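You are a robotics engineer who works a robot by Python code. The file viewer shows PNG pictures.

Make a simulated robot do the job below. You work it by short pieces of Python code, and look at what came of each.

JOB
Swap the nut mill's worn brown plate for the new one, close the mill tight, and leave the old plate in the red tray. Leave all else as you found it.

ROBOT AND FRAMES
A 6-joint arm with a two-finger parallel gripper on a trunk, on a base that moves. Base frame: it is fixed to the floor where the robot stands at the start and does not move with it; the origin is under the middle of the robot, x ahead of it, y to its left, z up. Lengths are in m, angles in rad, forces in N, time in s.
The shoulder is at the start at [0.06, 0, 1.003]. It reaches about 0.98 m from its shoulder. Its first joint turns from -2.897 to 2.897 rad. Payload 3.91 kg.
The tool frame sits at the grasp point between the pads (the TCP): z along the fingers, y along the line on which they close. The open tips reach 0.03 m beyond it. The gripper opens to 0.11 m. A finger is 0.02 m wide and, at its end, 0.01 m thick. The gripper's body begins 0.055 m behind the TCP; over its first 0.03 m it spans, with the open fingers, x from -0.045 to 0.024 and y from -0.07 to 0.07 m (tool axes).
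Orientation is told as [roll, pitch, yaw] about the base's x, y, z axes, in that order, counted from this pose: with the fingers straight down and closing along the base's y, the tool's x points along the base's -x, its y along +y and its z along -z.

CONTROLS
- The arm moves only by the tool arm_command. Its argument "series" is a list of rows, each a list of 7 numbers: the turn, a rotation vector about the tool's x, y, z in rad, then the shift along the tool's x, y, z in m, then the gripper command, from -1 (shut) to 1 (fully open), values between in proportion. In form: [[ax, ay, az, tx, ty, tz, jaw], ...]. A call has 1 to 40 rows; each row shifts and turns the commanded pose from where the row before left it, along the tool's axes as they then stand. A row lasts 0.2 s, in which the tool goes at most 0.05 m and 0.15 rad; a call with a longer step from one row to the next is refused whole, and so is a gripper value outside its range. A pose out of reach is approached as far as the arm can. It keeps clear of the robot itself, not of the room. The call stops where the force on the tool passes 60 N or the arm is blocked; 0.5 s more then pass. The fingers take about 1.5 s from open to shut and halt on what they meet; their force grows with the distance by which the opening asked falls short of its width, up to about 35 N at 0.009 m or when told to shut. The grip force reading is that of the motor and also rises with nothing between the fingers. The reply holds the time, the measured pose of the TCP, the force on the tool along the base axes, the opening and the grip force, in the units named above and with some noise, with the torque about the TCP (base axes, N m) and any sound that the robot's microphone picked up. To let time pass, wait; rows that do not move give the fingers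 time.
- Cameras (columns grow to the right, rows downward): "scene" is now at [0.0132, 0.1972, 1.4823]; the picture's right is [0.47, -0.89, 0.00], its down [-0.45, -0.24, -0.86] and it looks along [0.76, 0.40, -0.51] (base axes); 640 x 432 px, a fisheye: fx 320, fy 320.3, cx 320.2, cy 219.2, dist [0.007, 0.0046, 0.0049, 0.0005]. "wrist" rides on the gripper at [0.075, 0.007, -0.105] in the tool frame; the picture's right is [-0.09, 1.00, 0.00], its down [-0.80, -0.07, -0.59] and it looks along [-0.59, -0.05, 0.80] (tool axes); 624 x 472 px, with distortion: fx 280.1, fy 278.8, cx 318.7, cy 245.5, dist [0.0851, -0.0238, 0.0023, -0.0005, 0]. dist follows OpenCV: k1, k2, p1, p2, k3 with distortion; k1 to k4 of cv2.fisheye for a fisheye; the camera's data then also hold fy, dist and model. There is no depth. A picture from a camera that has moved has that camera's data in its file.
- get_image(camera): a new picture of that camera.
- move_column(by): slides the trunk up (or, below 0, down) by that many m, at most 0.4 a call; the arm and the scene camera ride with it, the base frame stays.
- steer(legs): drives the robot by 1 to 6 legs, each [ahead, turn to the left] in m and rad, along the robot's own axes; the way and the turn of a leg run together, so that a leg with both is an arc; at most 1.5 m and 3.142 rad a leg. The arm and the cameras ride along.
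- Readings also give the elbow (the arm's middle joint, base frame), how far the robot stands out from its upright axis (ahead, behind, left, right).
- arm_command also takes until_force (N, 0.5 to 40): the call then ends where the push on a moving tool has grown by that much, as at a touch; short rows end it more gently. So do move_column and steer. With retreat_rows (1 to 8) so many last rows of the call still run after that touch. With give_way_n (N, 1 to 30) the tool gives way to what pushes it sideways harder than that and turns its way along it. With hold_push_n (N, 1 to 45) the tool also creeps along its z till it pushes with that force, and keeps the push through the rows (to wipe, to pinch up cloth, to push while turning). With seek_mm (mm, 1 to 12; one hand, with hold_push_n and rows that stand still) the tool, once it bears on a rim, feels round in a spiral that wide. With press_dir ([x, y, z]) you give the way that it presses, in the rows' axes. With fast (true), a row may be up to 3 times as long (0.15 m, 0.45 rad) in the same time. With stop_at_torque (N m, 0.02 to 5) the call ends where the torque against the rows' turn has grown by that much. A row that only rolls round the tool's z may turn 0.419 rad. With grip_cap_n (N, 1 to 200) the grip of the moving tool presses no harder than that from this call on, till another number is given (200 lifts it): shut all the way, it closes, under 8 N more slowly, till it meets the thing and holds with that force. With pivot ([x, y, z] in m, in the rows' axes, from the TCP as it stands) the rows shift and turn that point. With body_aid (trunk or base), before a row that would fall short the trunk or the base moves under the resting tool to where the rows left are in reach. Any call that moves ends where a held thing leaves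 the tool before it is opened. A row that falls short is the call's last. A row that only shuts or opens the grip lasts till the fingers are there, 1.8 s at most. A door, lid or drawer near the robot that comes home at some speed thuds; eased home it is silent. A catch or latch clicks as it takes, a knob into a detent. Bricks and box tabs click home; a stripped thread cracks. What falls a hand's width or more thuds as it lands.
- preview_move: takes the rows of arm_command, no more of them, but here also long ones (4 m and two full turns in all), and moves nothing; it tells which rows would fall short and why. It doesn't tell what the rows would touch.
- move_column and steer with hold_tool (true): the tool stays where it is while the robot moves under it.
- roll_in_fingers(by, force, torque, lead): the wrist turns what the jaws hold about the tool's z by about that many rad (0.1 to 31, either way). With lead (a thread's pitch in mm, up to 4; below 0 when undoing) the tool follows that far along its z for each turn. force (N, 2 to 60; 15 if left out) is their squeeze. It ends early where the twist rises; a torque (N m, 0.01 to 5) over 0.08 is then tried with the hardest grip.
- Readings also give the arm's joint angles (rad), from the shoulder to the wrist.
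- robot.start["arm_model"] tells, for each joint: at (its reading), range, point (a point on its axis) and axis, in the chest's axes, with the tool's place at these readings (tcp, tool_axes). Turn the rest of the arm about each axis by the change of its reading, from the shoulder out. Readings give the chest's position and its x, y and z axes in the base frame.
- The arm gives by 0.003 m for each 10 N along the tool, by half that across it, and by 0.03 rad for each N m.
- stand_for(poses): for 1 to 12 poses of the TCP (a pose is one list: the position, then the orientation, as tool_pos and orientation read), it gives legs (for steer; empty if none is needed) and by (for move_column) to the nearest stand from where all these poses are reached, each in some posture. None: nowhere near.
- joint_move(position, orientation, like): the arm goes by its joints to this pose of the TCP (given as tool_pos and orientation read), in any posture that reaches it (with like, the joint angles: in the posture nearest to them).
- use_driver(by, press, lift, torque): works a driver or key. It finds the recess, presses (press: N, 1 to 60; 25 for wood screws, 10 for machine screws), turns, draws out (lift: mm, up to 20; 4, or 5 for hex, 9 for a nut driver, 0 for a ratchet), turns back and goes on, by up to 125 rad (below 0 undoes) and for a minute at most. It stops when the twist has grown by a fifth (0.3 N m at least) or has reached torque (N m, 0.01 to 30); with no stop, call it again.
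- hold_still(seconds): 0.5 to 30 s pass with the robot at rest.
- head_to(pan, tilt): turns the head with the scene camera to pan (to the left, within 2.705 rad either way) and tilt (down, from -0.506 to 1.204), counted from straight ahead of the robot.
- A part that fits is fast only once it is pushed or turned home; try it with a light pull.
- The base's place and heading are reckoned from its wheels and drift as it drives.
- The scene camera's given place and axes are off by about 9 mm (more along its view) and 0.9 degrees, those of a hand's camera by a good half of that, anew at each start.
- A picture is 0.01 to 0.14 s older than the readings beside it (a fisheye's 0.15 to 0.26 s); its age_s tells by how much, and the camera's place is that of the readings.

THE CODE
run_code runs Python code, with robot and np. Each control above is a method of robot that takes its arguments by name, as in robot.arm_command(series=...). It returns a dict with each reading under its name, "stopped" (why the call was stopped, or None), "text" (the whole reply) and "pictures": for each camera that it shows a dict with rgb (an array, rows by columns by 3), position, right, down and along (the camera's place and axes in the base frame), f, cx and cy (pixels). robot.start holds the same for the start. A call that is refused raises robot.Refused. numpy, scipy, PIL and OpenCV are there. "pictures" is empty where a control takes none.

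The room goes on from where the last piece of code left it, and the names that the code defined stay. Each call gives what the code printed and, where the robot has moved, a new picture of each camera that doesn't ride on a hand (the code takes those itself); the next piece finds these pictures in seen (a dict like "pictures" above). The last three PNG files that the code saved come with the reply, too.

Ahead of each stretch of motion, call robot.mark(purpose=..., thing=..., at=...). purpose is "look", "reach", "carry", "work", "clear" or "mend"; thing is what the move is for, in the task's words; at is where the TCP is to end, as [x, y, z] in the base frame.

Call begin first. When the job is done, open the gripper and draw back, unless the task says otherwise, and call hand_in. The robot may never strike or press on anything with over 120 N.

Request:
begin()

```text
The code runs in /workdir/runs/start0.
t: 0.0
tool_pos: [0.3969, -0.0044, 1.1351]
orientation: [0.0, 0.001, 0.001]
contact_force: [0.8, -0.2, -0.4]
moment: [-0.01, 0.02, -0.01]
finger_gap: 0.1096
grip_force: 0.0
joint angles: [0.012, -0.168, 0.0, 2.011, 0.0, 1.299, -0.012]
elbow: [0.0291, -0.0021, 1.404]
trunk travel left (down, up): [-0.428, 0.182]
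robot x, y, heading: [-0.0013, -0.0007, 0.0]
stands out: [0.442, 0.26, 0.277, 0.263]
chest position: [-0.0002, 0.0003, 1.0031]
chest axes: [[1.0, 0.0, 0.0], [0.0, 1.0, 0.0], [0.0, 0.0, 1.0]]
head pan, tilt: [0.483, 0.531]
at 0 s; pictures: scene
```

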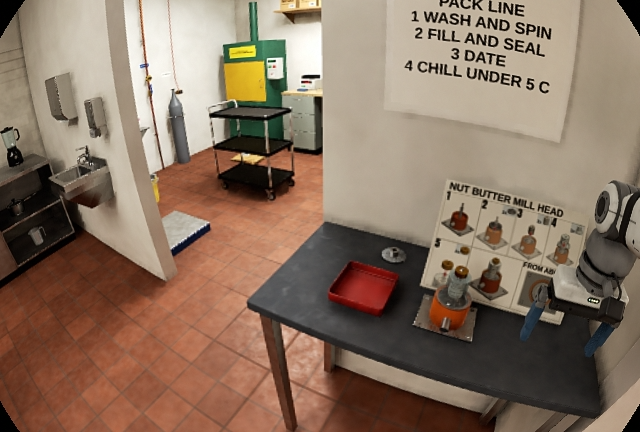

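```python
import numpy as np, cv2
from PIL import Image
print(robot.start.keys())
print(robot.start['arm_model'])
print(robot.start['text'])
def save(p,name,crop=None,s=1):
    im=Image.fromarray(p['rgb'])
    if crop: im=im.crop(crop)
    im=im.resize((int(im.width*s),int(im.height*s)),Image.LANCZOS)
    im.save(name)
r=robot.get_image(camera='scene')
p0=r['pictures']['scene']
print({k:v for k,v in p0.items() if k!='rgb'})
save(p0,'a.png',(400,160,620,360),5)
w=robot.get_image(camera='wrist')['pictures']['wrist']
print({k:v for k,v in w.items() if k!='rgb'})
save(w,'w.png',None,2)
```

```text
dict_keys(['stopped', 'text', 't', 'tool_pos', 'orientation', 'contact_force', 'moment', 'finger_gap', 'grip_force', 'joint angles', 'elbow', 'trunk travel left (down, up)', 'robot x, y, heading', 'stands out', 'chest position', 'chest axes', 'head pan, tilt', 'pictures', 'arm_model'])
{'at': [0.01274, -0.16773, 0.0, 2.01149, 0.0, 1.29783, -0.01274], 'range': [[-2.86234, 2.86234], [-1.46608, 2.05949], [0.0, 0.0], [0.03491, 2.56563], [-2.86234, 2.86234], [-2.00713, 2.00713], [-3.00197, 3.00197]], 'point': [[0.06, 0.0, -0.1598], [0.06, 0.0, 0.0002], [0.0399, 0.0002, 0.1185], [0.0305, 0.0003, 0.4009], [0.1547, -0.0012, 0.4053], [0.3969, -0.0043, 0.3375], [0.3969, -0.0043, 0.2675]], 'axis': [[0.0, 0.0, -1.0], [0.0127, 0.9999, 0.0], [0.0, 0.0, 0.0], [0.0127, 0.9999, 0.0], [0.9629, -0.0122, -0.2696], [0.0127, 0.9999, 0.0], [0.0, 0.0, -1.0]], 'slides': [False, False, False, False, False, False, False], 'tcp': [0.3969, -0.0043, 0.1325], 'tool_axes': [[-1.0, -0.0001, 0.0], [-0.0001, 1.0, 0.0], [0.0, 0.0, -1.0]]}
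t: 0.0
tool_pos: [0.3969, -0.0044, 1.1351]
orientation: [0.0, 0.001, 0.001]
contact_force: [0.8, -0.2, -0.4]
moment: [-0.01, 0.02, -0.01]
finger_gap: 0.1096
grip_force: 0.0
joint angles: [0.012, -0.168, 0.0, 2.011, 0.0, 1.299, -0.012]
elbow: [0.0291, -0.0021, 1.404]
trunk travel left (down, up): [-0.428, 0.182]
robot x, y, heading: [-0.0013, -0.0007, 0.0]
stands out: [0.442, 0.26, 0.277, 0.263]
chest position: [-0.0002, 0.0003, 1.0031]
chest axes: [[1.0, 0.0, 0.0], [0.0, 1.0, 0.0], [0.0, 0.0, 1.0]]
head pan, tilt: [0.483, 0.531]
{'position': array([0.0132, 0.1972, 1.4823]), 'right': array([ 0.4652, -0.8852,  0.    ]), 'down': array([-0.4481, -0.2355, -0.8624]), 'along': array([ 0.7634,  0.4012, -0.5062]), 'f': 320.0, 'cx': 320.2, 'cy': 219.2, 'fy': 320.3, 'dist': array([0.007 , 0.0046, 0.0049, 0.0005]), 'model': 'fisheye', 'age_s': 0.233}
{'position': array([0.3218, 0.0013, 1.2401]), 'right': array([8.85e-02, 9.96e-01, 7.00e-04]), 'down': array([ 0.8009, -0.0715,  0.5946]), 'along': array([ 0.5923, -0.0521, -0.804 ]), 'f': 280.1, 'cx': 318.7, 'cy': 245.5, 'fy': 278.8, 'dist': array([ 0.0851, -0.0238,  0.0023, -0.0005,  0.    ]), 'model': 'radial', 'age_s': 0.027}
at 0 s; pictures: a.png, w.png
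```

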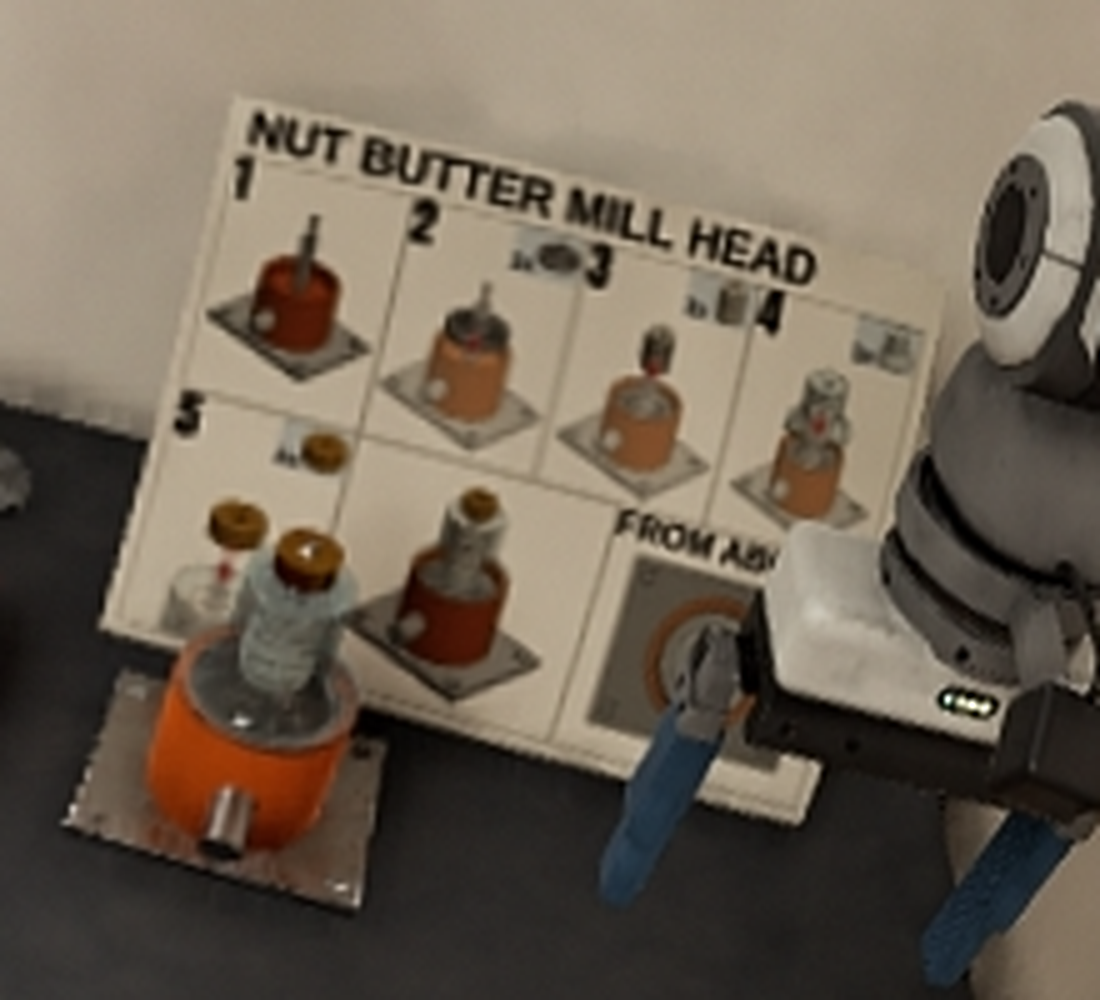

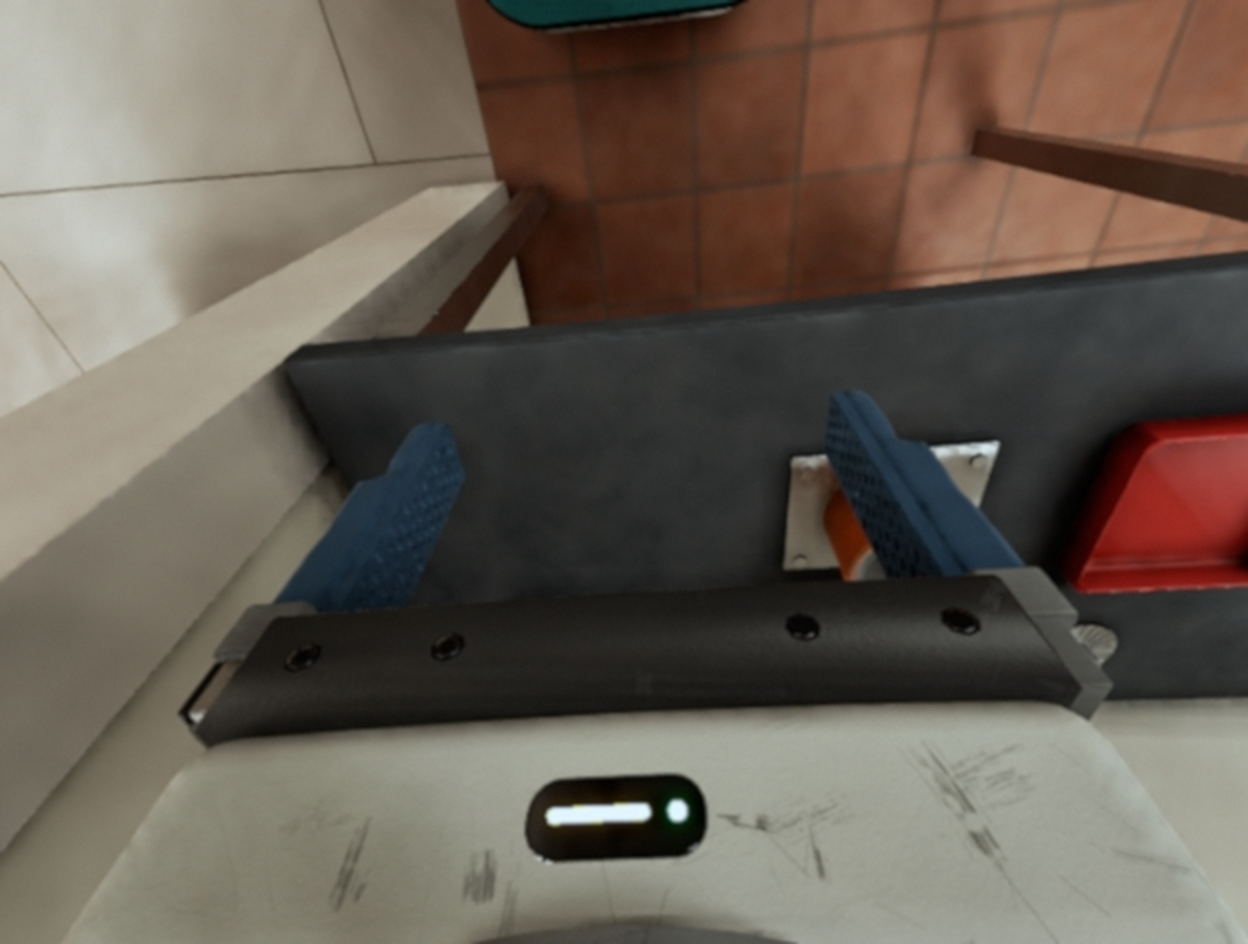

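```python
from scipy.spatial.transform import Rotation as Rot
def Kof(p): return np.array([[p['f'],0,p['cx']],[0,p.get('fy',p['f']),p['cy']],[0,0,1.]])
def Rc(p): return np.array([p['right'],p['down'],p['along']]).T
def ray(p,u,v):
    pt=np.array([[[u,v]]],float)
    if p['model']=='fisheye': n=cv2.fisheye.undistortPoints(pt,Kof(p),np.array(p['dist'],float))[0,0]
    else: n=cv2.undistortPoints(pt,Kof(p),np.array(p['dist'],float))[0,0]
    d=Rc(p)@np.array([n[0],n[1],1.]); return np.array(p['position']),d/np.linalg.norm(d)
def proj(p,X):
    X=np.atleast_2d(np.array(X,float)); c=(X-p['position'])@np.linalg.inv(Rc(p)).T
    if p['model']=='fisheye': uv=cv2.fisheye.projectPoints(c.reshape(-1,1,3),np.zeros(3),np.zeros(3),Kof(p),np.array(p['dist'],float))[0]
    else: uv=cv2.projectPoints(c.reshape(-1,1,3),np.zeros(3),np.zeros(3),Kof(p),np.array(p['dist'],float))[0]
    return uv.reshape(-1,2)
def onz(p,u,v,z):
    o,d=ray(p,u,v); return o+d*(z-o[2])/d[2]
def tri(obs):
    A=np.zeros((3,3));b=np.zeros(3);rs=[]
    for p,u,v in obs:
        o,d=ray(p,u,v);M=np.eye(3)-np.outer(d,d);A+=M;b+=M@o;rs.append((o,M))
    X=np.linalg.solve(A,b); return X,[round(float(np.linalg.norm(M@(X-o))),4) for o,M in rs]
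np.set_printoptions(precision=4,suppress=True)
w0=w
for s,ww in [((413,324.6),(499.5,220.5)),((471.6,341.6),(396,228.5)),((477,307.6),(391.5,285)),((393.5,255),(546,322))]:
    print(tri([(p0,*s),(w0,*ww)]))
def avg(cam,n=8):
    ps=[robot.get_image(camera=cam)['pictures'][cam] for i in range(n)]
    p=dict(ps[-1]); p['rgb']=np.mean([q['rgb'].astype(float) for q in ps],0).round().astype(np.uint8)
    for k in ['position','right','down','along']: p[k]=np.mean([q[k] for q in ps],0)
    return p
pa=avg('scene')
save(pa,'a.png',(320,230,490,350),7)
save(pa,'b.png',None,2)
print(robot.get_image(camera='scene')['text'])
```

```text
(array([0.5488, 0.2288, 0.904 ]), [0.0003, 0.0003])
(array([0.5326, 0.0848, 0.9255]), [0.0017, 0.0017])
(array([0.6376, 0.0859, 0.9311]), [0.0026, 0.0026])
(array([0.7578, 0.3496, 0.9245]), [0.0076, 0.0076])
taken
at 0 s; pictures: a.png, b.png
```

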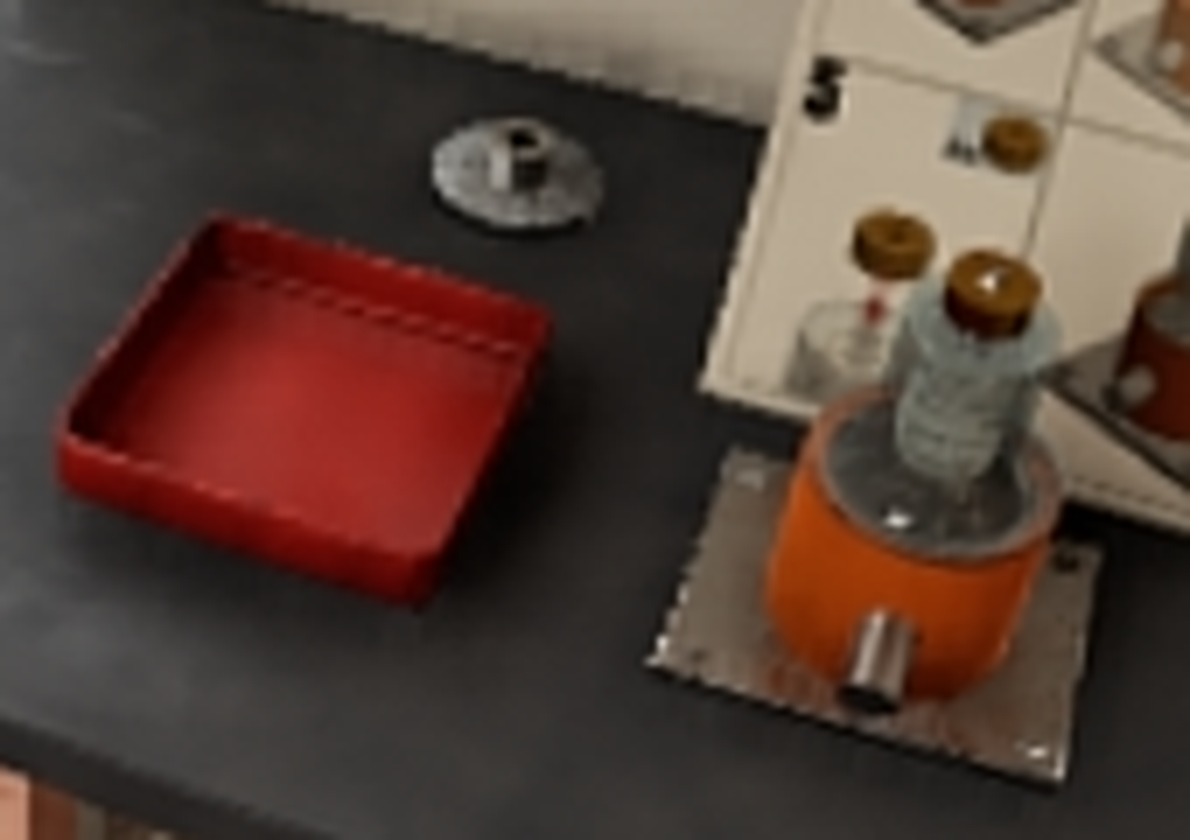

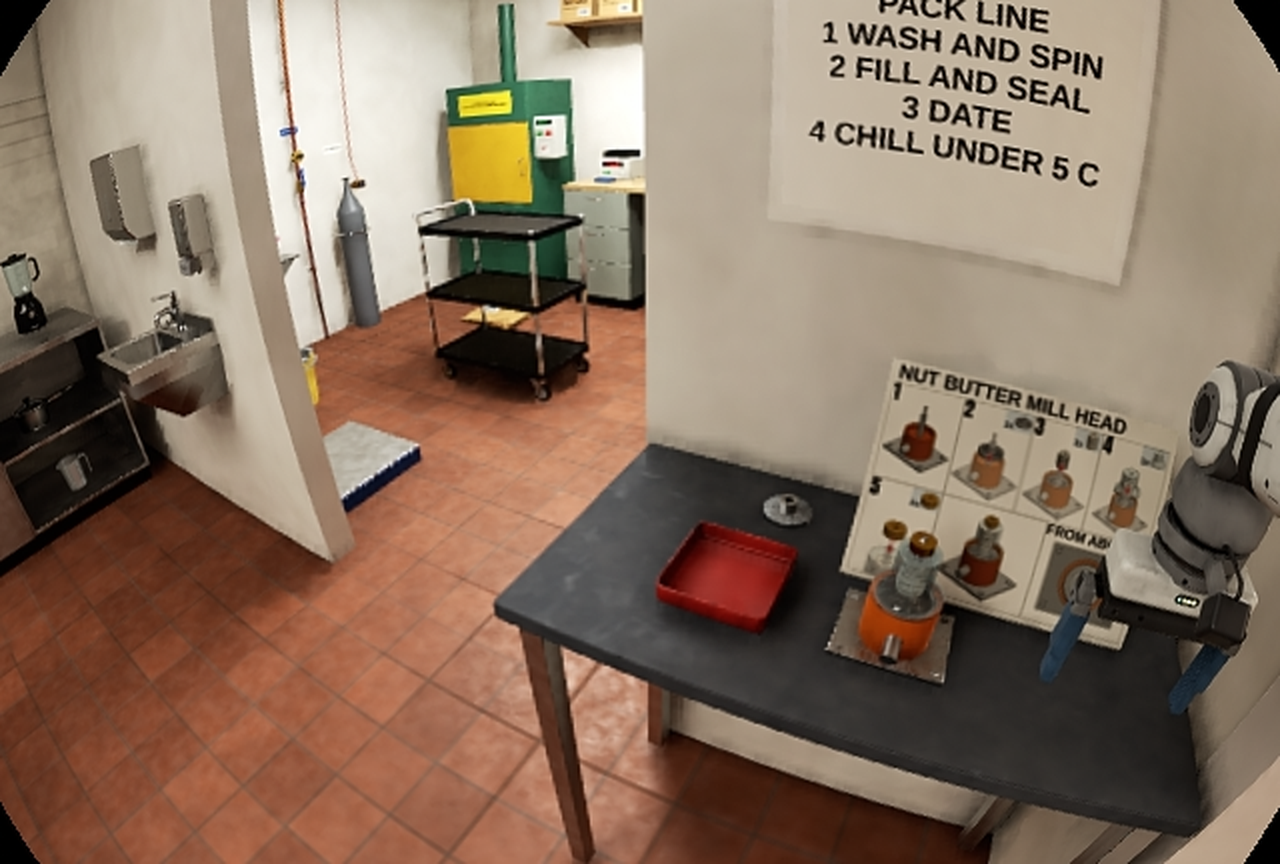

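```python
for s,ww in [((598.5,412),(149,173)),((381.5,310.5),(573,211)),((398.5,275.5),(535,294))]:
    print(tri([(pa,*s),(w0,*ww)]))
c=lambda x,y:(320+x/7-.5,230+y/7-.5)
for z in (0.90,0.92):
    print('z',z)
    P=[onz(pa,*c(*q),z) for q in [(647,660),(1062,778),(1102,545),(732,450)]]
    print(np.array(P),np.mean(P,0))
    print('wrist',[onz(w0,*q,z) for q in [(499.5,220.5),(396,228.5),(391.5,285)]])
    m=np.mean(P,0)
    for nm,q in [('nut top',(992,280)),('rim',(937,470))]:
        o,d=ray(pa,*c(*q)); t=(m[0]-o[0])/d[0]; print(nm,o+t*d,t)
    print('plate',onz(pa,*c(518,180),z),onz(pa,*c(432,172),z),onz(pa,*c(604,187),z))
    print('tray',[onz(pa,*c(*q),z+.03) for q in [(58,425),(430,565),(552,315),(215,213)]])
    print('card',[onz(pa,*q,z) for q in [(420.5,285.5),(560.5,324.5)]])
    print('table',[onz(pa,*q,z) for q in [(248,300),(325,222),(598.5,412)]])
```

```text
(array([ 0.4381, -0.2394,  0.902 ]), [0.019, 0.019])
(array([0.5408, 0.3094, 0.9173]), [0.0066, 0.0066])
(array([0.687 , 0.3113, 0.9194]), [0.0036, 0.0036])
z 0.9
[[0.5544 0.2323 0.9   ]
 [0.5567 0.0806 0.9   ]
 [0.6777 0.08   0.9   ]
 [0.6721 0.2297 0.9   ]] [0.6153 0.1557 0.9   ]
wrist [array([0.5512, 0.2314, 0.9   ]), array([0.5517, 0.0926, 0.9   ]), array([0.6653, 0.0933, 0.9   ])]
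nut top [0.6153 0.1581 1.0501] 0.7421430033730104
rim [0.6153 0.1555 0.9673] 0.7933615569624592
plate [0.8028 0.3578 0.9   ] [0.7914 0.3943 0.9   ] [0.815  0.3213 0.9   ]
tray [array([0.5443, 0.4548, 0.93  ]), array([0.5378, 0.3111, 0.93  ]), array([0.6837, 0.3116, 0.93  ]), array([0.6848, 0.4545, 0.93  ])]
card [array([0.701 , 0.2469, 0.9   ]), array([ 0.6971, -0.174 ,  0.9   ])]
table [array([0.4401, 0.6322, 0.9   ]), array([0.8819, 0.6346, 0.9   ]), array([ 0.4396, -0.2636,  0.9   ])]
z 0.92
[[0.5358 0.2311 0.92  ]
 [0.5381 0.0846 0.92  ]
 [0.6549 0.084  0.92  ]
 [0.6495 0.2286 0.92  ]] [0.5946 0.1571 0.92  ]
wrist [array([0.5377, 0.2178, 0.92  ]), array([0.5382, 0.0872, 0.92  ]), array([0.6451, 0.0879, 0.92  ])]
nut top [0.5946 0.1594 1.065 ] 0.7166529465853404
rim [0.5946 0.157  0.985 ] 0.7661123192168827
plate [0.7757 0.3523 0.92  ] [0.7646 0.3876 0.92  ] [0.7874 0.317  0.92  ]
tray [array([0.525 , 0.4455, 0.95  ]), array([0.5188, 0.307 , 0.95  ]), array([0.6594, 0.3074, 0.95  ]), array([0.6604, 0.4452, 0.95  ])]
card [array([0.6774, 0.2452, 0.92  ]), array([ 0.6736, -0.1613,  0.92  ])]
table [array([0.4255, 0.6172, 0.92  ]), array([0.8521, 0.6195, 0.92  ]), array([ 0.425 , -0.2477,  0.92  ])]
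at 0 s; pictures: none, as the robot has not moved
```

```python
R0=np.diag([-1.,1,-1])
def Rof(o): return Rot.from_euler('xyz',o).as_matrix()@R0
def jaw(g): return float(np.clip(g/0.11*2-1,-1,1))
S={'r':robot.start,'j':1.0}
def show(r):
    print({k:r[k] for k in ['t','tool_pos','orientation','contact_force','moment','finger_gap','grip_force','stopped'] if k in r})
def plan(wps,g=None,v=0.04,w=0.12,start=None,ease=True,gspan=(0,1)):
    # wps: list of (pos, orient)
    r=S['r']
    P=[np.array(r['tool_pos'] if start is None else start[0],float)];Q=[Rof(r['orientation'] if start is None else start[1])]
    for p,o in wps: P.append(np.array(p,float));Q.append(Rof(o))
    L=[max(np.linalg.norm(P[i+1]-P[i])/v,Rot.from_matrix(Q[i].T@Q[i+1]).magnitude()/w,1e-6) for i in range(len(wps))]
    C=np.r_[0,np.cumsum(L)]
    n=int(np.ceil(C[-1]))
    if ease and n>=2:
        wt=np.ones(n+2); wt[0]=wt[-1]=0.35; wt[1]=wt[-2]=0.7
    else: wt=np.ones(max(n,1))
    ss=np.cumsum(wt)/wt.sum()*C[-1]
    j0=S['j'];j1=j0 if g is None else jaw(g)
    rows=[];pp,qq=P[0],Q[0]
    for s in ss:
        i=min(np.searchsorted(C,s,side='right')-1,len(L)-1);f=(s-C[i])/L[i]
        p=P[i]+f*(P[i+1]-P[i]);q=Q[i]@Rot.from_rotvec(f*Rot.from_matrix(Q[i].T@Q[i+1]).as_rotvec()).as_matrix()
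        fj=np.clip((s/C[-1]-gspan[0])/(gspan[1]-gspan[0]),0,1)
        rows.append([*Rot.from_matrix(qq.T@q).as_rotvec(),*(qq.T@(p-pp)),j0+(j1-j0)*fj]);pp,qq=p,q
    return [[float(x) for x in row] for row in rows]
def cmd(rows,full=False,**k):
    r=robot.arm_command(series=rows,**k);S['r']=r;S['j']=rows[-1][6]
    if full: print(r['text'])
    else:
        show(r)
        for l in r['text'].split('\n'):
            if l.split(':')[0] not in robot.start: print('  >',l)
    return r
def go(wps,g=None,v=0.04,w=0.12,start=None,ease=True,gspan=(0,1),**k): return cmd(plan(wps,g,v,w,start,ease,gspan),**k)
o,d=ray(pa,447,180);print('card top',o+d*(0.247-o[1])/d[1])
D=[0,0,0]
print(robot.stand_for(poses=[[0.612,0.158,1.16,0,0,0],[0.612,0.158,0.97,0,0,0],[0.803,0.358,0.93,0,0,0],[0.803,0.358,1.05,0,0,0],[0.61,0.38,0.94,0,0,0],[0.55,-0.05,0.93,0,0,0]])['text'])
robot.mark(purpose='reach',thing='brass nut of the mill',at=[0.612,0.158,1.125])
r=go([([0.612,0.158,1.125],D)],g=0.07,full=True)
w1=avg('wrist');s1=avg('scene')
save(w1,'w.png',None,2);save(s1,'a.png',(400,160,620,360),5)
```

```text
card top [0.8578 0.247  1.1548]
legs: [[0.0, 0.588], [0.2704, 0.0], [0.0, -0.588]]
by: 0.0
t: 2.7
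tool_pos: [0.6133, 0.1575, 1.1248]
orientation: [0.003, 0.003, -0.001]
contact_force: [1.0, 0.1, 0.2]
moment: [0.02, 0.0, -0.01]
finger_gap: 0.0692
grip_force: 0.0
joint angles: [-0.276, 0.438, 0.0, 1.288, 0.003, 1.417, 0.278]
elbow: [0.2562, 0.0559, 1.3494]
joints allow a turn about the tool's z of: [2.618, -3.142]
trunk travel left (down, up): [-0.428, 0.182]
robot x, y, heading: [-0.0013, -0.0007, 0.0]
stands out: [0.661, 0.26, 0.277, 0.263]
chest position: [-0.0001, 0.0003, 1.0031]
chest axes: [[1.0, 0.0, -0.0001], [0.0, 1.0, 0.0], [0.0001, 0.0, 1.0]]
head pan, tilt: [0.483, 0.531]
at 3 s; pictures: scene, w.png, a.png
```

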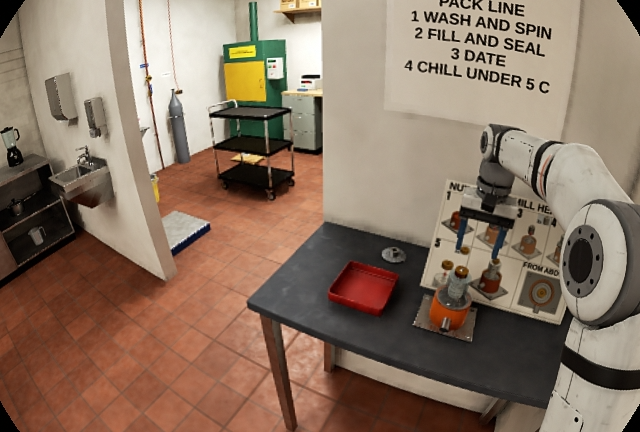

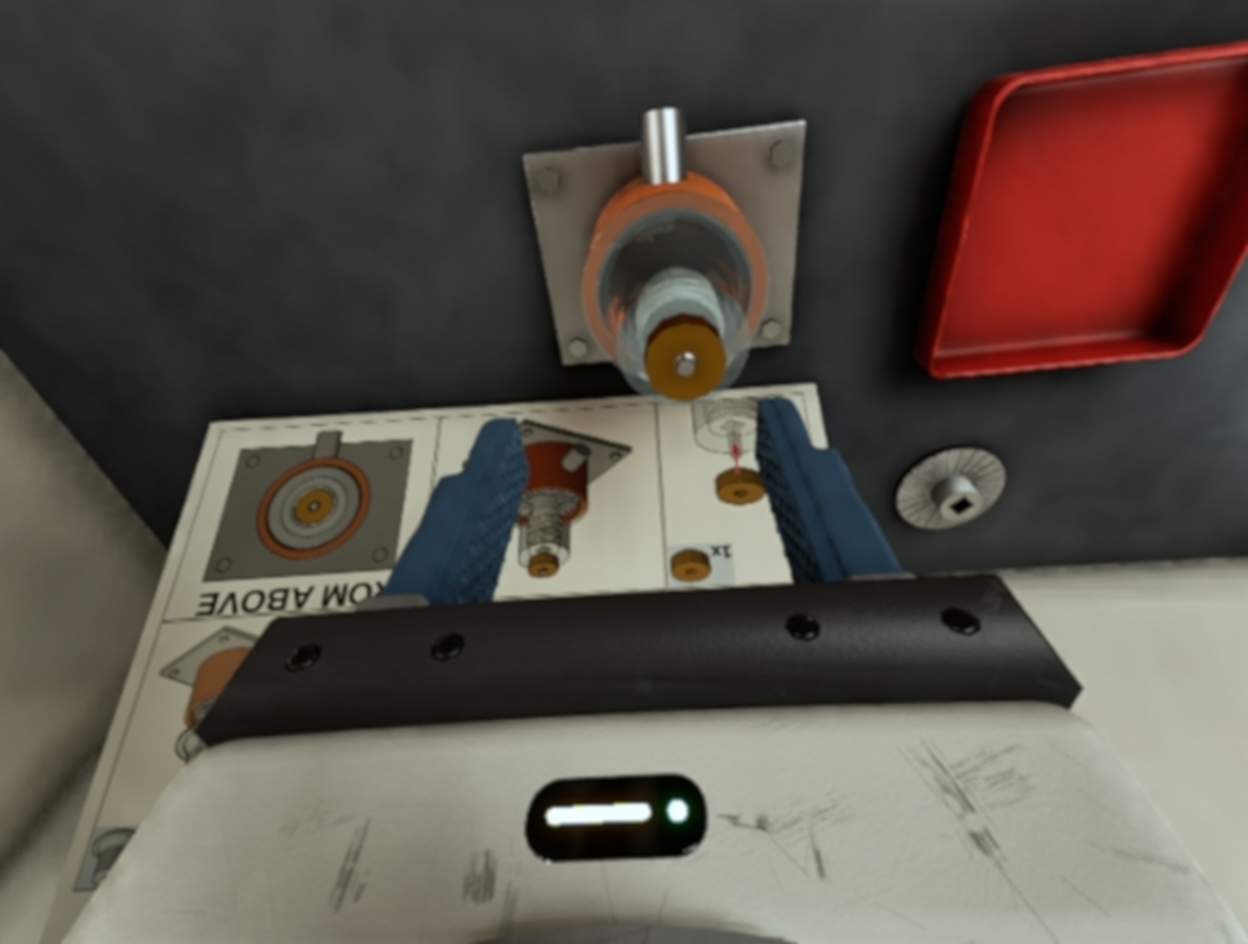

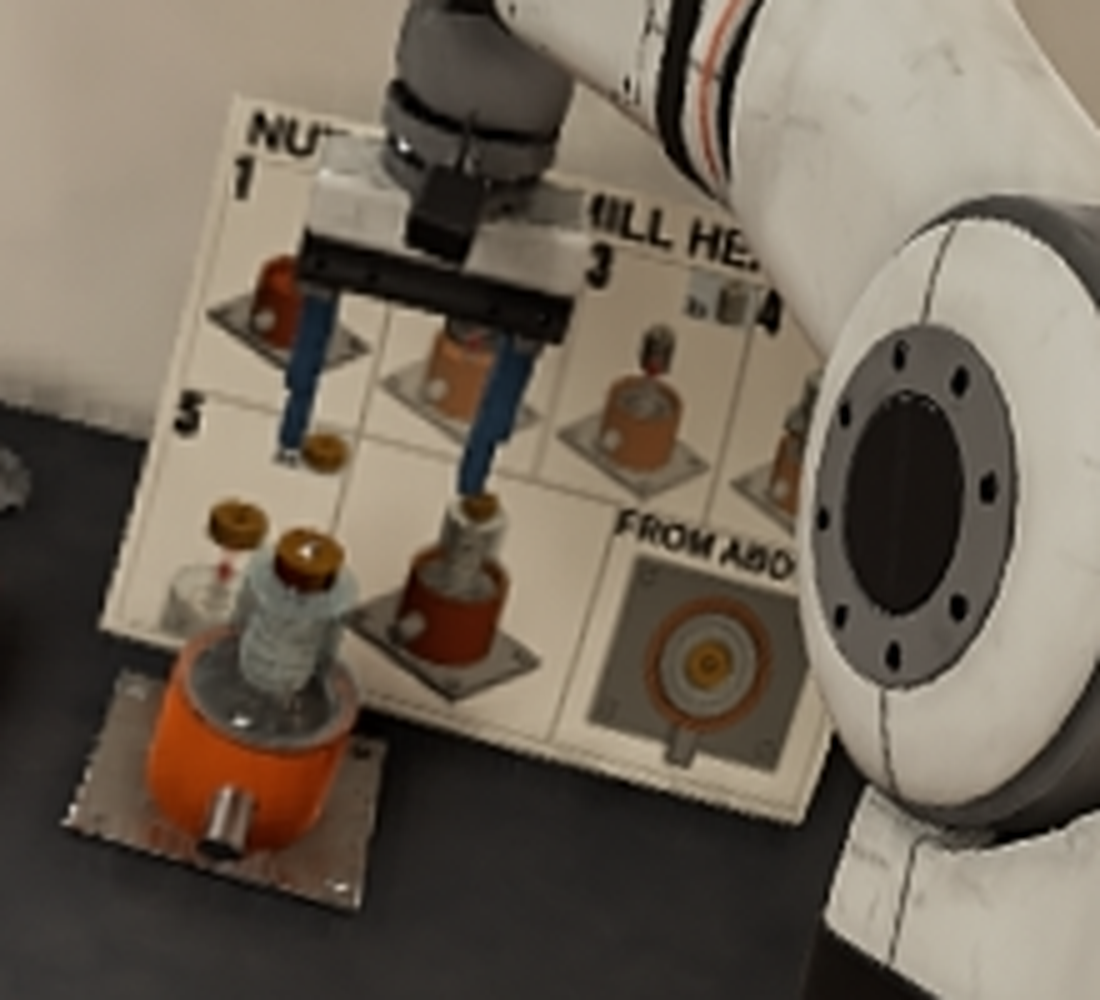

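```python
for q in [(503,183),(430,187),(535,195),(985,140),(490,155),(458,0),(530,322)]:
    print(q,onz(w0,q[0]/2,q[1]/2,0))
for z in (0.1,0.3): print([onz(w0,q[0]/2,q[1]/2,z) for q in [(490,0),(540,30),(730,12),(747,0)]])
print('table corner',onz(w0,149,173,0.9),onz(w0,142,182,0.9))
print('leg',onz(pa,291,429,0))
print(robot.stand_for(poses=[[0.803,0.358,0.93,0,0,0]])['text'])
save(w1,'w.png',(250,40,420,220),6)
save(w1,'w2.png',(435,210,515,280),12)
im=Image.fromarray(w1['rgb']).crop((30,180,430,450)).rotate(180);im.resize((1200,810),Image.LANCZOS).save('w3.png')
for a,b,s in [((499.5,220.5),(402.8,60.2),(647,660)),((396,228.5),(261.5,77.3),(1062,778)),((391.5,285),(281,182.5),(1102,545))]:
    print(tri([(w0,*a),(w1,*b)]),tri([(pa,*c(*s)),(w1,*b)]))
print(tri([(pa,*c(992,278)),(w1,342.5,182)]))
print(tri([(pa,*c(524,140)),(w1,480.5,252.5)]))
```

```text
(503, 183) [ 0.4751 -0.2705  0.    ]
(430, 187) [ 0.4717 -0.411   0.    ]
(535, 195) [ 0.4996 -0.2136  0.    ]
(985, 140) [0.4939 0.6227 0.    ]
(490, 155) [ 0.429  -0.2834  0.    ]
(458, 0) [ 0.2189 -0.2797  0.    ]
(530, 322) [ 0.7441 -0.276   0.    ]
[array([ 0.2307, -0.2098,  0.1   ]), array([ 0.2692, -0.1426,  0.1   ]), array([0.2744, 0.1465, 0.1   ]), array([0.2637, 0.1715, 0.1   ])]
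[array([ 0.2467, -0.1728,  0.3   ]), array([ 0.2784, -0.1173,  0.3   ]), array([0.2827, 0.1211, 0.3   ]), array([0.2739, 0.1416, 0.3   ])]
table corner [ 0.442  -0.2193  0.9   ] [ 0.4528 -0.2331  0.9   ]
leg [0.4836 0.5976 0.    ]
legs: [[0.0, 0.321], [0.2372, 0.0], [0.0, -0.321]]
by: 0.0
(array([0.5679, 0.2478, 0.8754]), [0.0002, 0.0002]) (array([0.5654, 0.2383, 0.8908]), [0.0056, 0.0056])
(array([0.5689, 0.0991, 0.8749]), [0.0003, 0.0003]) (array([0.568 , 0.0894, 0.8863]), [0.0113, 0.0113])
(array([0.6873, 0.0992, 0.8782]), [0.0, 0.0]) (array([0.68  , 0.0909, 0.8964]), [0.0114, 0.0114])
(array([0.6157, 0.1649, 1.0521]), [0.0067, 0.0067])
(array([0.7877, 0.3547, 0.932 ]), [0.0004, 0.0004])
at 3 s; pictures: scene, w.png, w2.png, w3.png
```

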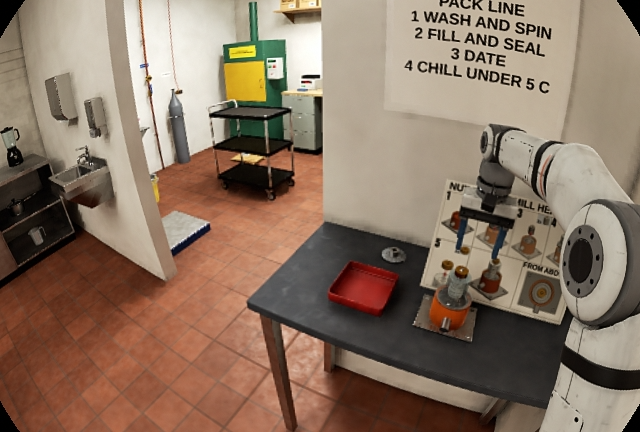

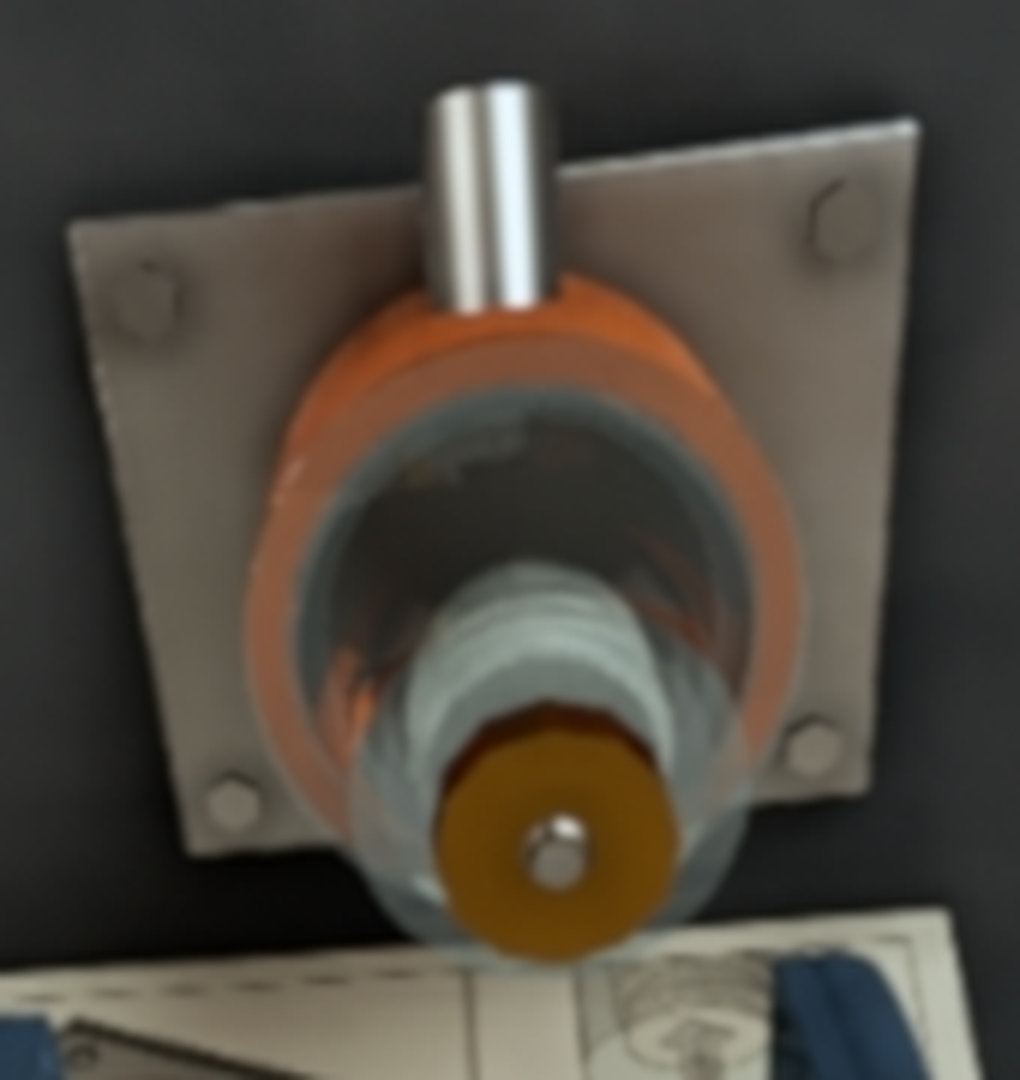

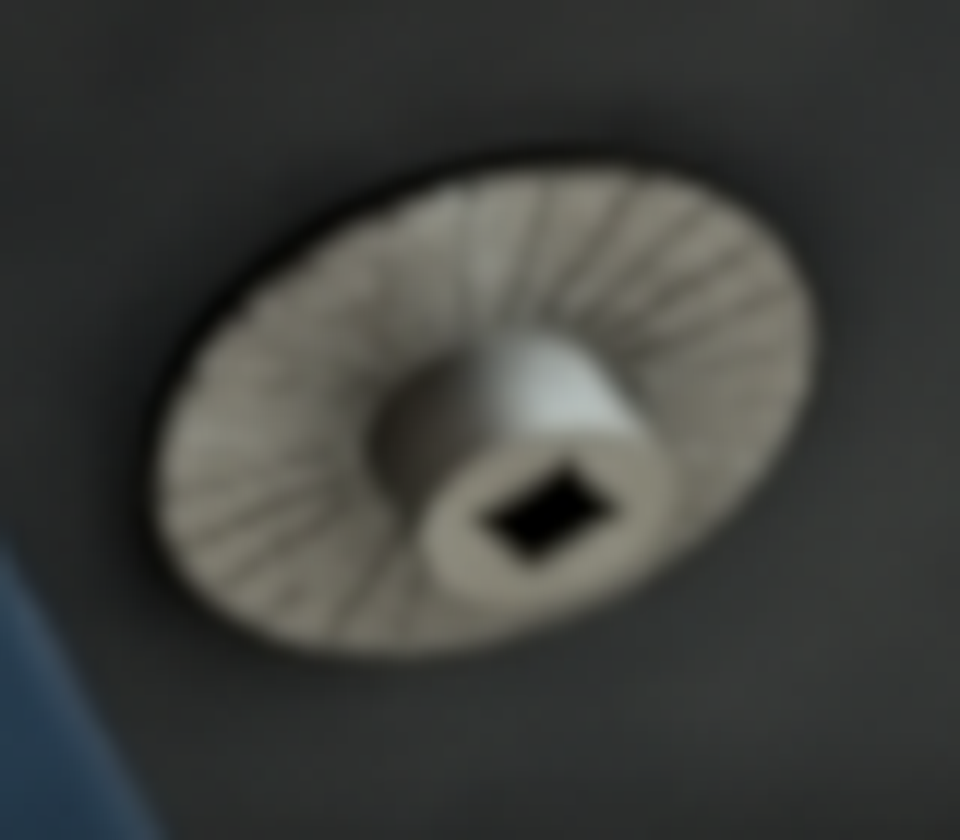

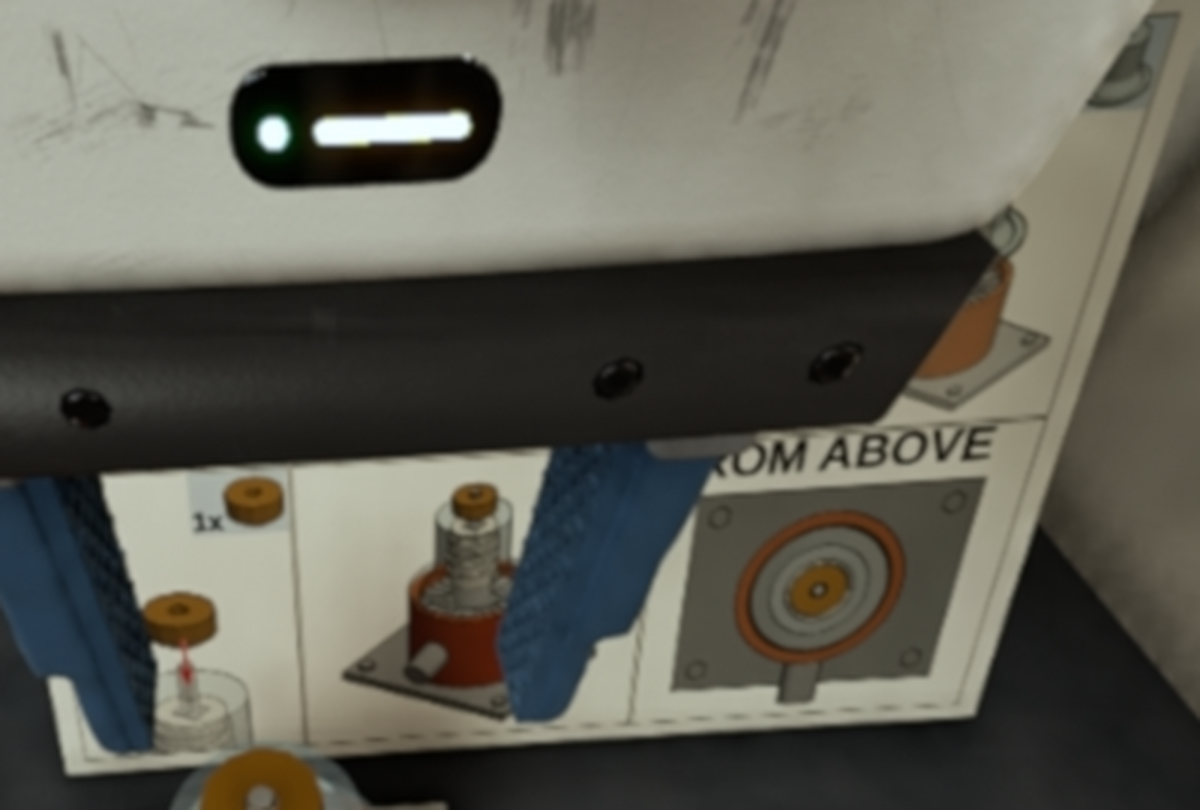

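```python
from PIL import ImageDraw
def tiles(items,name,h=12,s=10,cols=5,gain=1.0):
    W=2*h*s
    out=Image.new('RGB',(cols*W,((len(items)-1)//cols+1)*W))
    for i,(p,u,v) in enumerate(items):
        M=np.array([[1/s,0,u-h],[0,1/s,v-h]])
        t=cv2.warpAffine(p['rgb'],M,(W,W),flags=cv2.INTER_CUBIC|cv2.WARP_INVERSE_MAP)
        t=Image.fromarray(np.clip(t*gain,0,255).astype(np.uint8));d=ImageDraw.Draw(t)
        for a,b in [((W/2-15,W/2),(W/2-4,W/2)),((W/2+15,W/2),(W/2+4,W/2)),((W/2,W/2-15),(W/2,W/2-4)),((W/2,W/2+15),(W/2,W/2+4))]: d.line([a,b],fill=(0,255,0))
        d.text((3,3),f'{i}: {u:.1f},{v:.1f}',fill=(255,255,0));d.rectangle([0,0,W-1,W-1],outline=(0,0,255))
        out.paste(t,((i%cols)*W,(i//cols)*W))
    out.save(name)
items=[(w0,499.3,220),(w0,395.5,228.2),(w0,391.3,285),(w0,401,236.5),(w0,399.5,280),
(w1,402.8,59.5),(w1,261,77),(w1,281,182.5),(w1,394.5,172),(w1,288.5,173.5),
(pa,*c(647,660)),(pa,*c(1062,778)),(pa,*c(1102,545)),(pa,*c(732,450)),(pa,*c(992,278)),
(w1,407.5,191),(w1,105,211),(s1,419.5,285),(s1,560.5,324),(pa,*c(524,140))]
tiles(items,'t.png')
print(tri([(w0,546,322),(w1,475,244)]))
```

```text
(array([0.8031, 0.3787, 0.8857]), [0.0085, 0.0085])
at 3 s; pictures: t.png
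```

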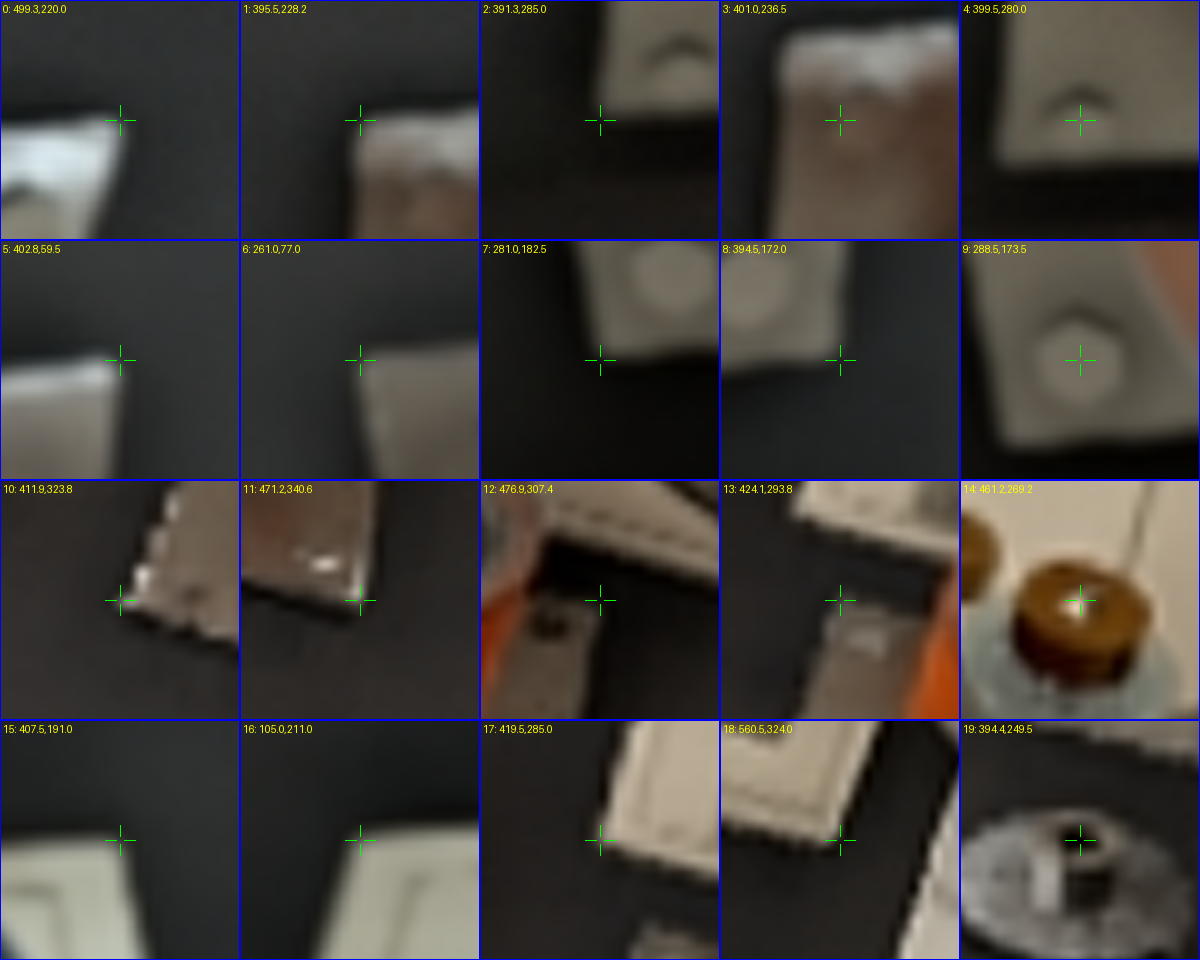

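```python
from scipy.optimize import least_squares
def corr(p,x):
    q=dict(p);R=Rc(p);U,_,Vt=np.linalg.svd(R);R=U@Vt
    q['position']=np.array(p['position'])+R@x[:3];R=R@Rot.from_rotvec(x[3:6]).as_matrix()
    q['right'],q['down'],q['along']=R.T;return q
r1=S['r']
obsW=[(w0,0,499.8,219.8),(w0,1,395,228),(w0,2,391.2,284.6),(w1,0,403,59.3),(w1,1,260.8,76.7),(w1,2,280.8,182.6),(w1,3,394.5,171.8),(w1,4,342.3,182),(w1,5,407.4,190.8),(w1,6,104.7,210.2),(w1,7,480,252.3)]
obsS=[(pa,0,411.9,324.2),(pa,1,471.2,341),(pa,2,476.9,308.2),(pa,3,423.8,293.8),(pa,4,461.4,269.2),(s1,5,419.5,285.2),(s1,6,560,324.3),(pa,7,394.4,249.7)]
tipsS=[(pa,np.array([0.3969,-0.0044+0.0598,1.1051]),521.9,340.5),(pa,np.array([0.3969,-0.0044-0.0598,1.1051]),587.9,356.5),(s1,np.array([0.6133,0.1575+0.0396,1.0948]),457.5,249),(s1,np.array([0.6133,0.1575-0.0396,1.0948]),494,258.5)]
def res(x):
    P=x[12:].reshape(-1,3);o=[]
    for p,i,u,v in obsW:o+=list((proj(corr(p,x[:6]),P[i])[0]-[u,v])/0.7)
    for p,i,u,v in obsS:o+=list((proj(corr(p,x[6:12]),P[i])[0]-[u,v])/0.6)
    for p,X,u,v in tipsS:o+=list((proj(corr(p,x[6:12]),X)[0]-[u,v])/2)
    o+=list(x[:3]/0.003)+list(x[3:6]/0.006)+list(x[6:9]/0.007)+list(x[9:12]/0.01)
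    o+=list((P[:4,2]-P[:4,2].mean())/0.002)
    return o
P0=[[.56,.24,.88],[.56,.09,.88],[.68,.09,.88],[.68,.24,.88],[.62,.165,1.05],[.7,.25,.88],[.7,-.17,.88],[.8,.37,.92]]
sol=least_squares(res,np.r_[np.zeros(12),np.ravel(P0)]);print(sol.cost,sol.x[:12]);print(sol.x[12:].reshape(-1,3));print(np.round(sol.fun,1))
xw,xs=sol.x[:6],sol.x[6:12]
for X in ([0.6133-.01,0.1575+0.0346,1.0948],[0.6133-.01,0.1575-0.0346,1.0948]): print(proj(w1,X),proj(corr(w1,xw),X))
save(w1,'w.png',(170,180,470,320),4)
```

```text
11.342490769337894 [ 0.0025  0.0036 -0.0031 -0.0019 -0.0025 -0.0003  0.0017 -0.0005  0.0199
 -0.0031 -0.0159  0.0075]
[[ 0.5693  0.2499  0.8789]
 [ 0.5704  0.0993  0.8793]
 [ 0.6906  0.0998  0.8799]
 [ 0.69    0.2507  0.8785]
 [ 0.6285  0.1745  1.0345]
 [ 0.7203  0.2708  0.8765]
 [ 0.7138 -0.1527  0.8767]
 [ 0.8222  0.3803  0.8973]]
[-0.1 -0.   0.2  0.4 -0.6 -0.5  0.5  0.1 -0.4  0.1  0.2 -0.  -0.  -0.2
  0.2  0.   0.   0.  -0.3  0.3  0.2  0.2  0.8  0.3 -0.7  0.4 -0.3 -0.6
  0.2 -0.5  0.6  0.3  0.   0.  -0.7  0.4  0.2  0.5  0.3 -0.7 -0.6 -0.9
 -0.1 -0.2 -0.7 -0.4  0.8  1.2 -1.  -0.3 -0.4 -0.1  0.2 -0.1  2.8 -0.3
 -1.6  0.8 -0.1  0.1  0.4 -0.3]
[[386.9877 187.3628]] [[381.6391 181.2919]]
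[[255.4659 198.3549]] [[252.8457 192.1882]]
at 3 s; pictures: w.png
```

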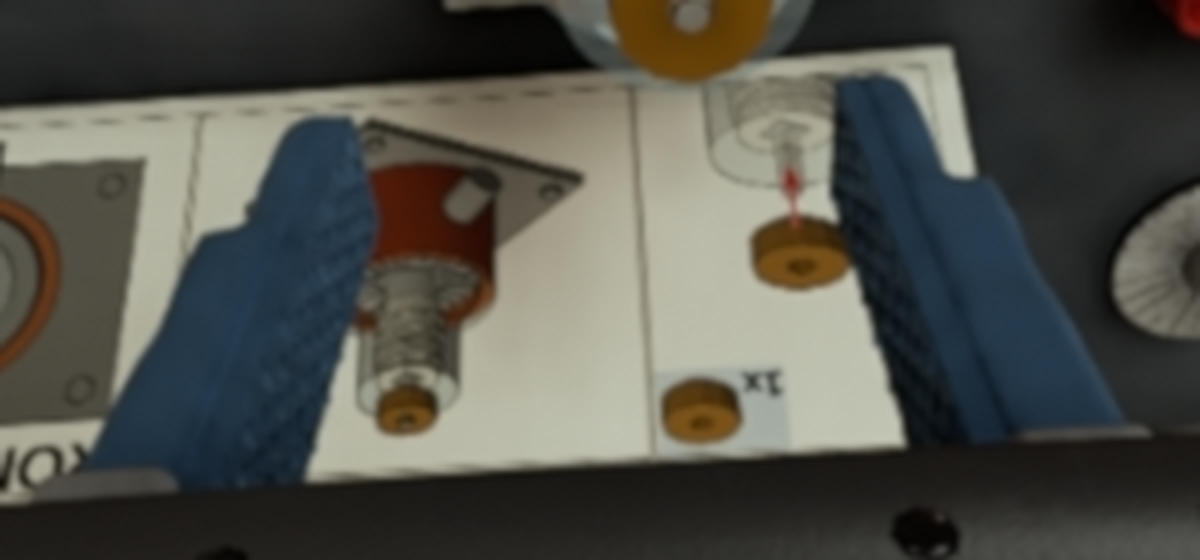

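```python
robot.mark(purpose='reach',thing='nut mill (stand within reach of the mill, tray and new plate)',at=[0.613,0.158,1.125])
r=robot.steer(legs=[[0.16,0.0]],hold_tool=True);S['r']=r;print(r['text'])
w2=avg('wrist');s2=avg('scene')
save(w2,'w.png',None,2)
print(robot.preview_move(series=plan([([0.822,0.38,0.99],D),([0.822,0.38,0.905],D)]))['text'])
print(robot.preview_move(series=plan([([0.55,-0.05,1.1],D),([0.55,-0.05,0.9],D)]))['text'])
print(w1['position'],w2['position'])
```

```text
t: 6.7
tool_pos: [0.6186, 0.1582, 1.1266]
orientation: [0.003, 0.003, 0.0]
contact_force: [0.2, 0.4, 0.4]
moment: [0.0, -0.01, -0.01]
finger_gap: 0.0692
grip_force: 0.1
joint angles: [-0.377, 0.051, 0.0, 1.812, 0.003, 1.279, 0.377]
elbow: [0.2776, 0.0228, 1.4003]
trunk travel left (down, up): [-0.428, 0.182]
robot x, y, heading: [0.1641, 0.0, -0.005]
stands out: [0.504, 0.26, 0.277, 0.263]
chest position: [0.1646, 0.0014, 1.0034]
chest axes: [[1.0, 0.0014, -0.0001], [-0.0014, 1.0, 0.0], [0.0001, 0.0, 1.0]]
head pan, tilt: [0.483, 0.531]
every row is in reach
every row is in reach
[0.5382 0.1621 1.2303] [0.5422 0.1633 1.2301]
at 7 s; pictures: scene, w.png
```

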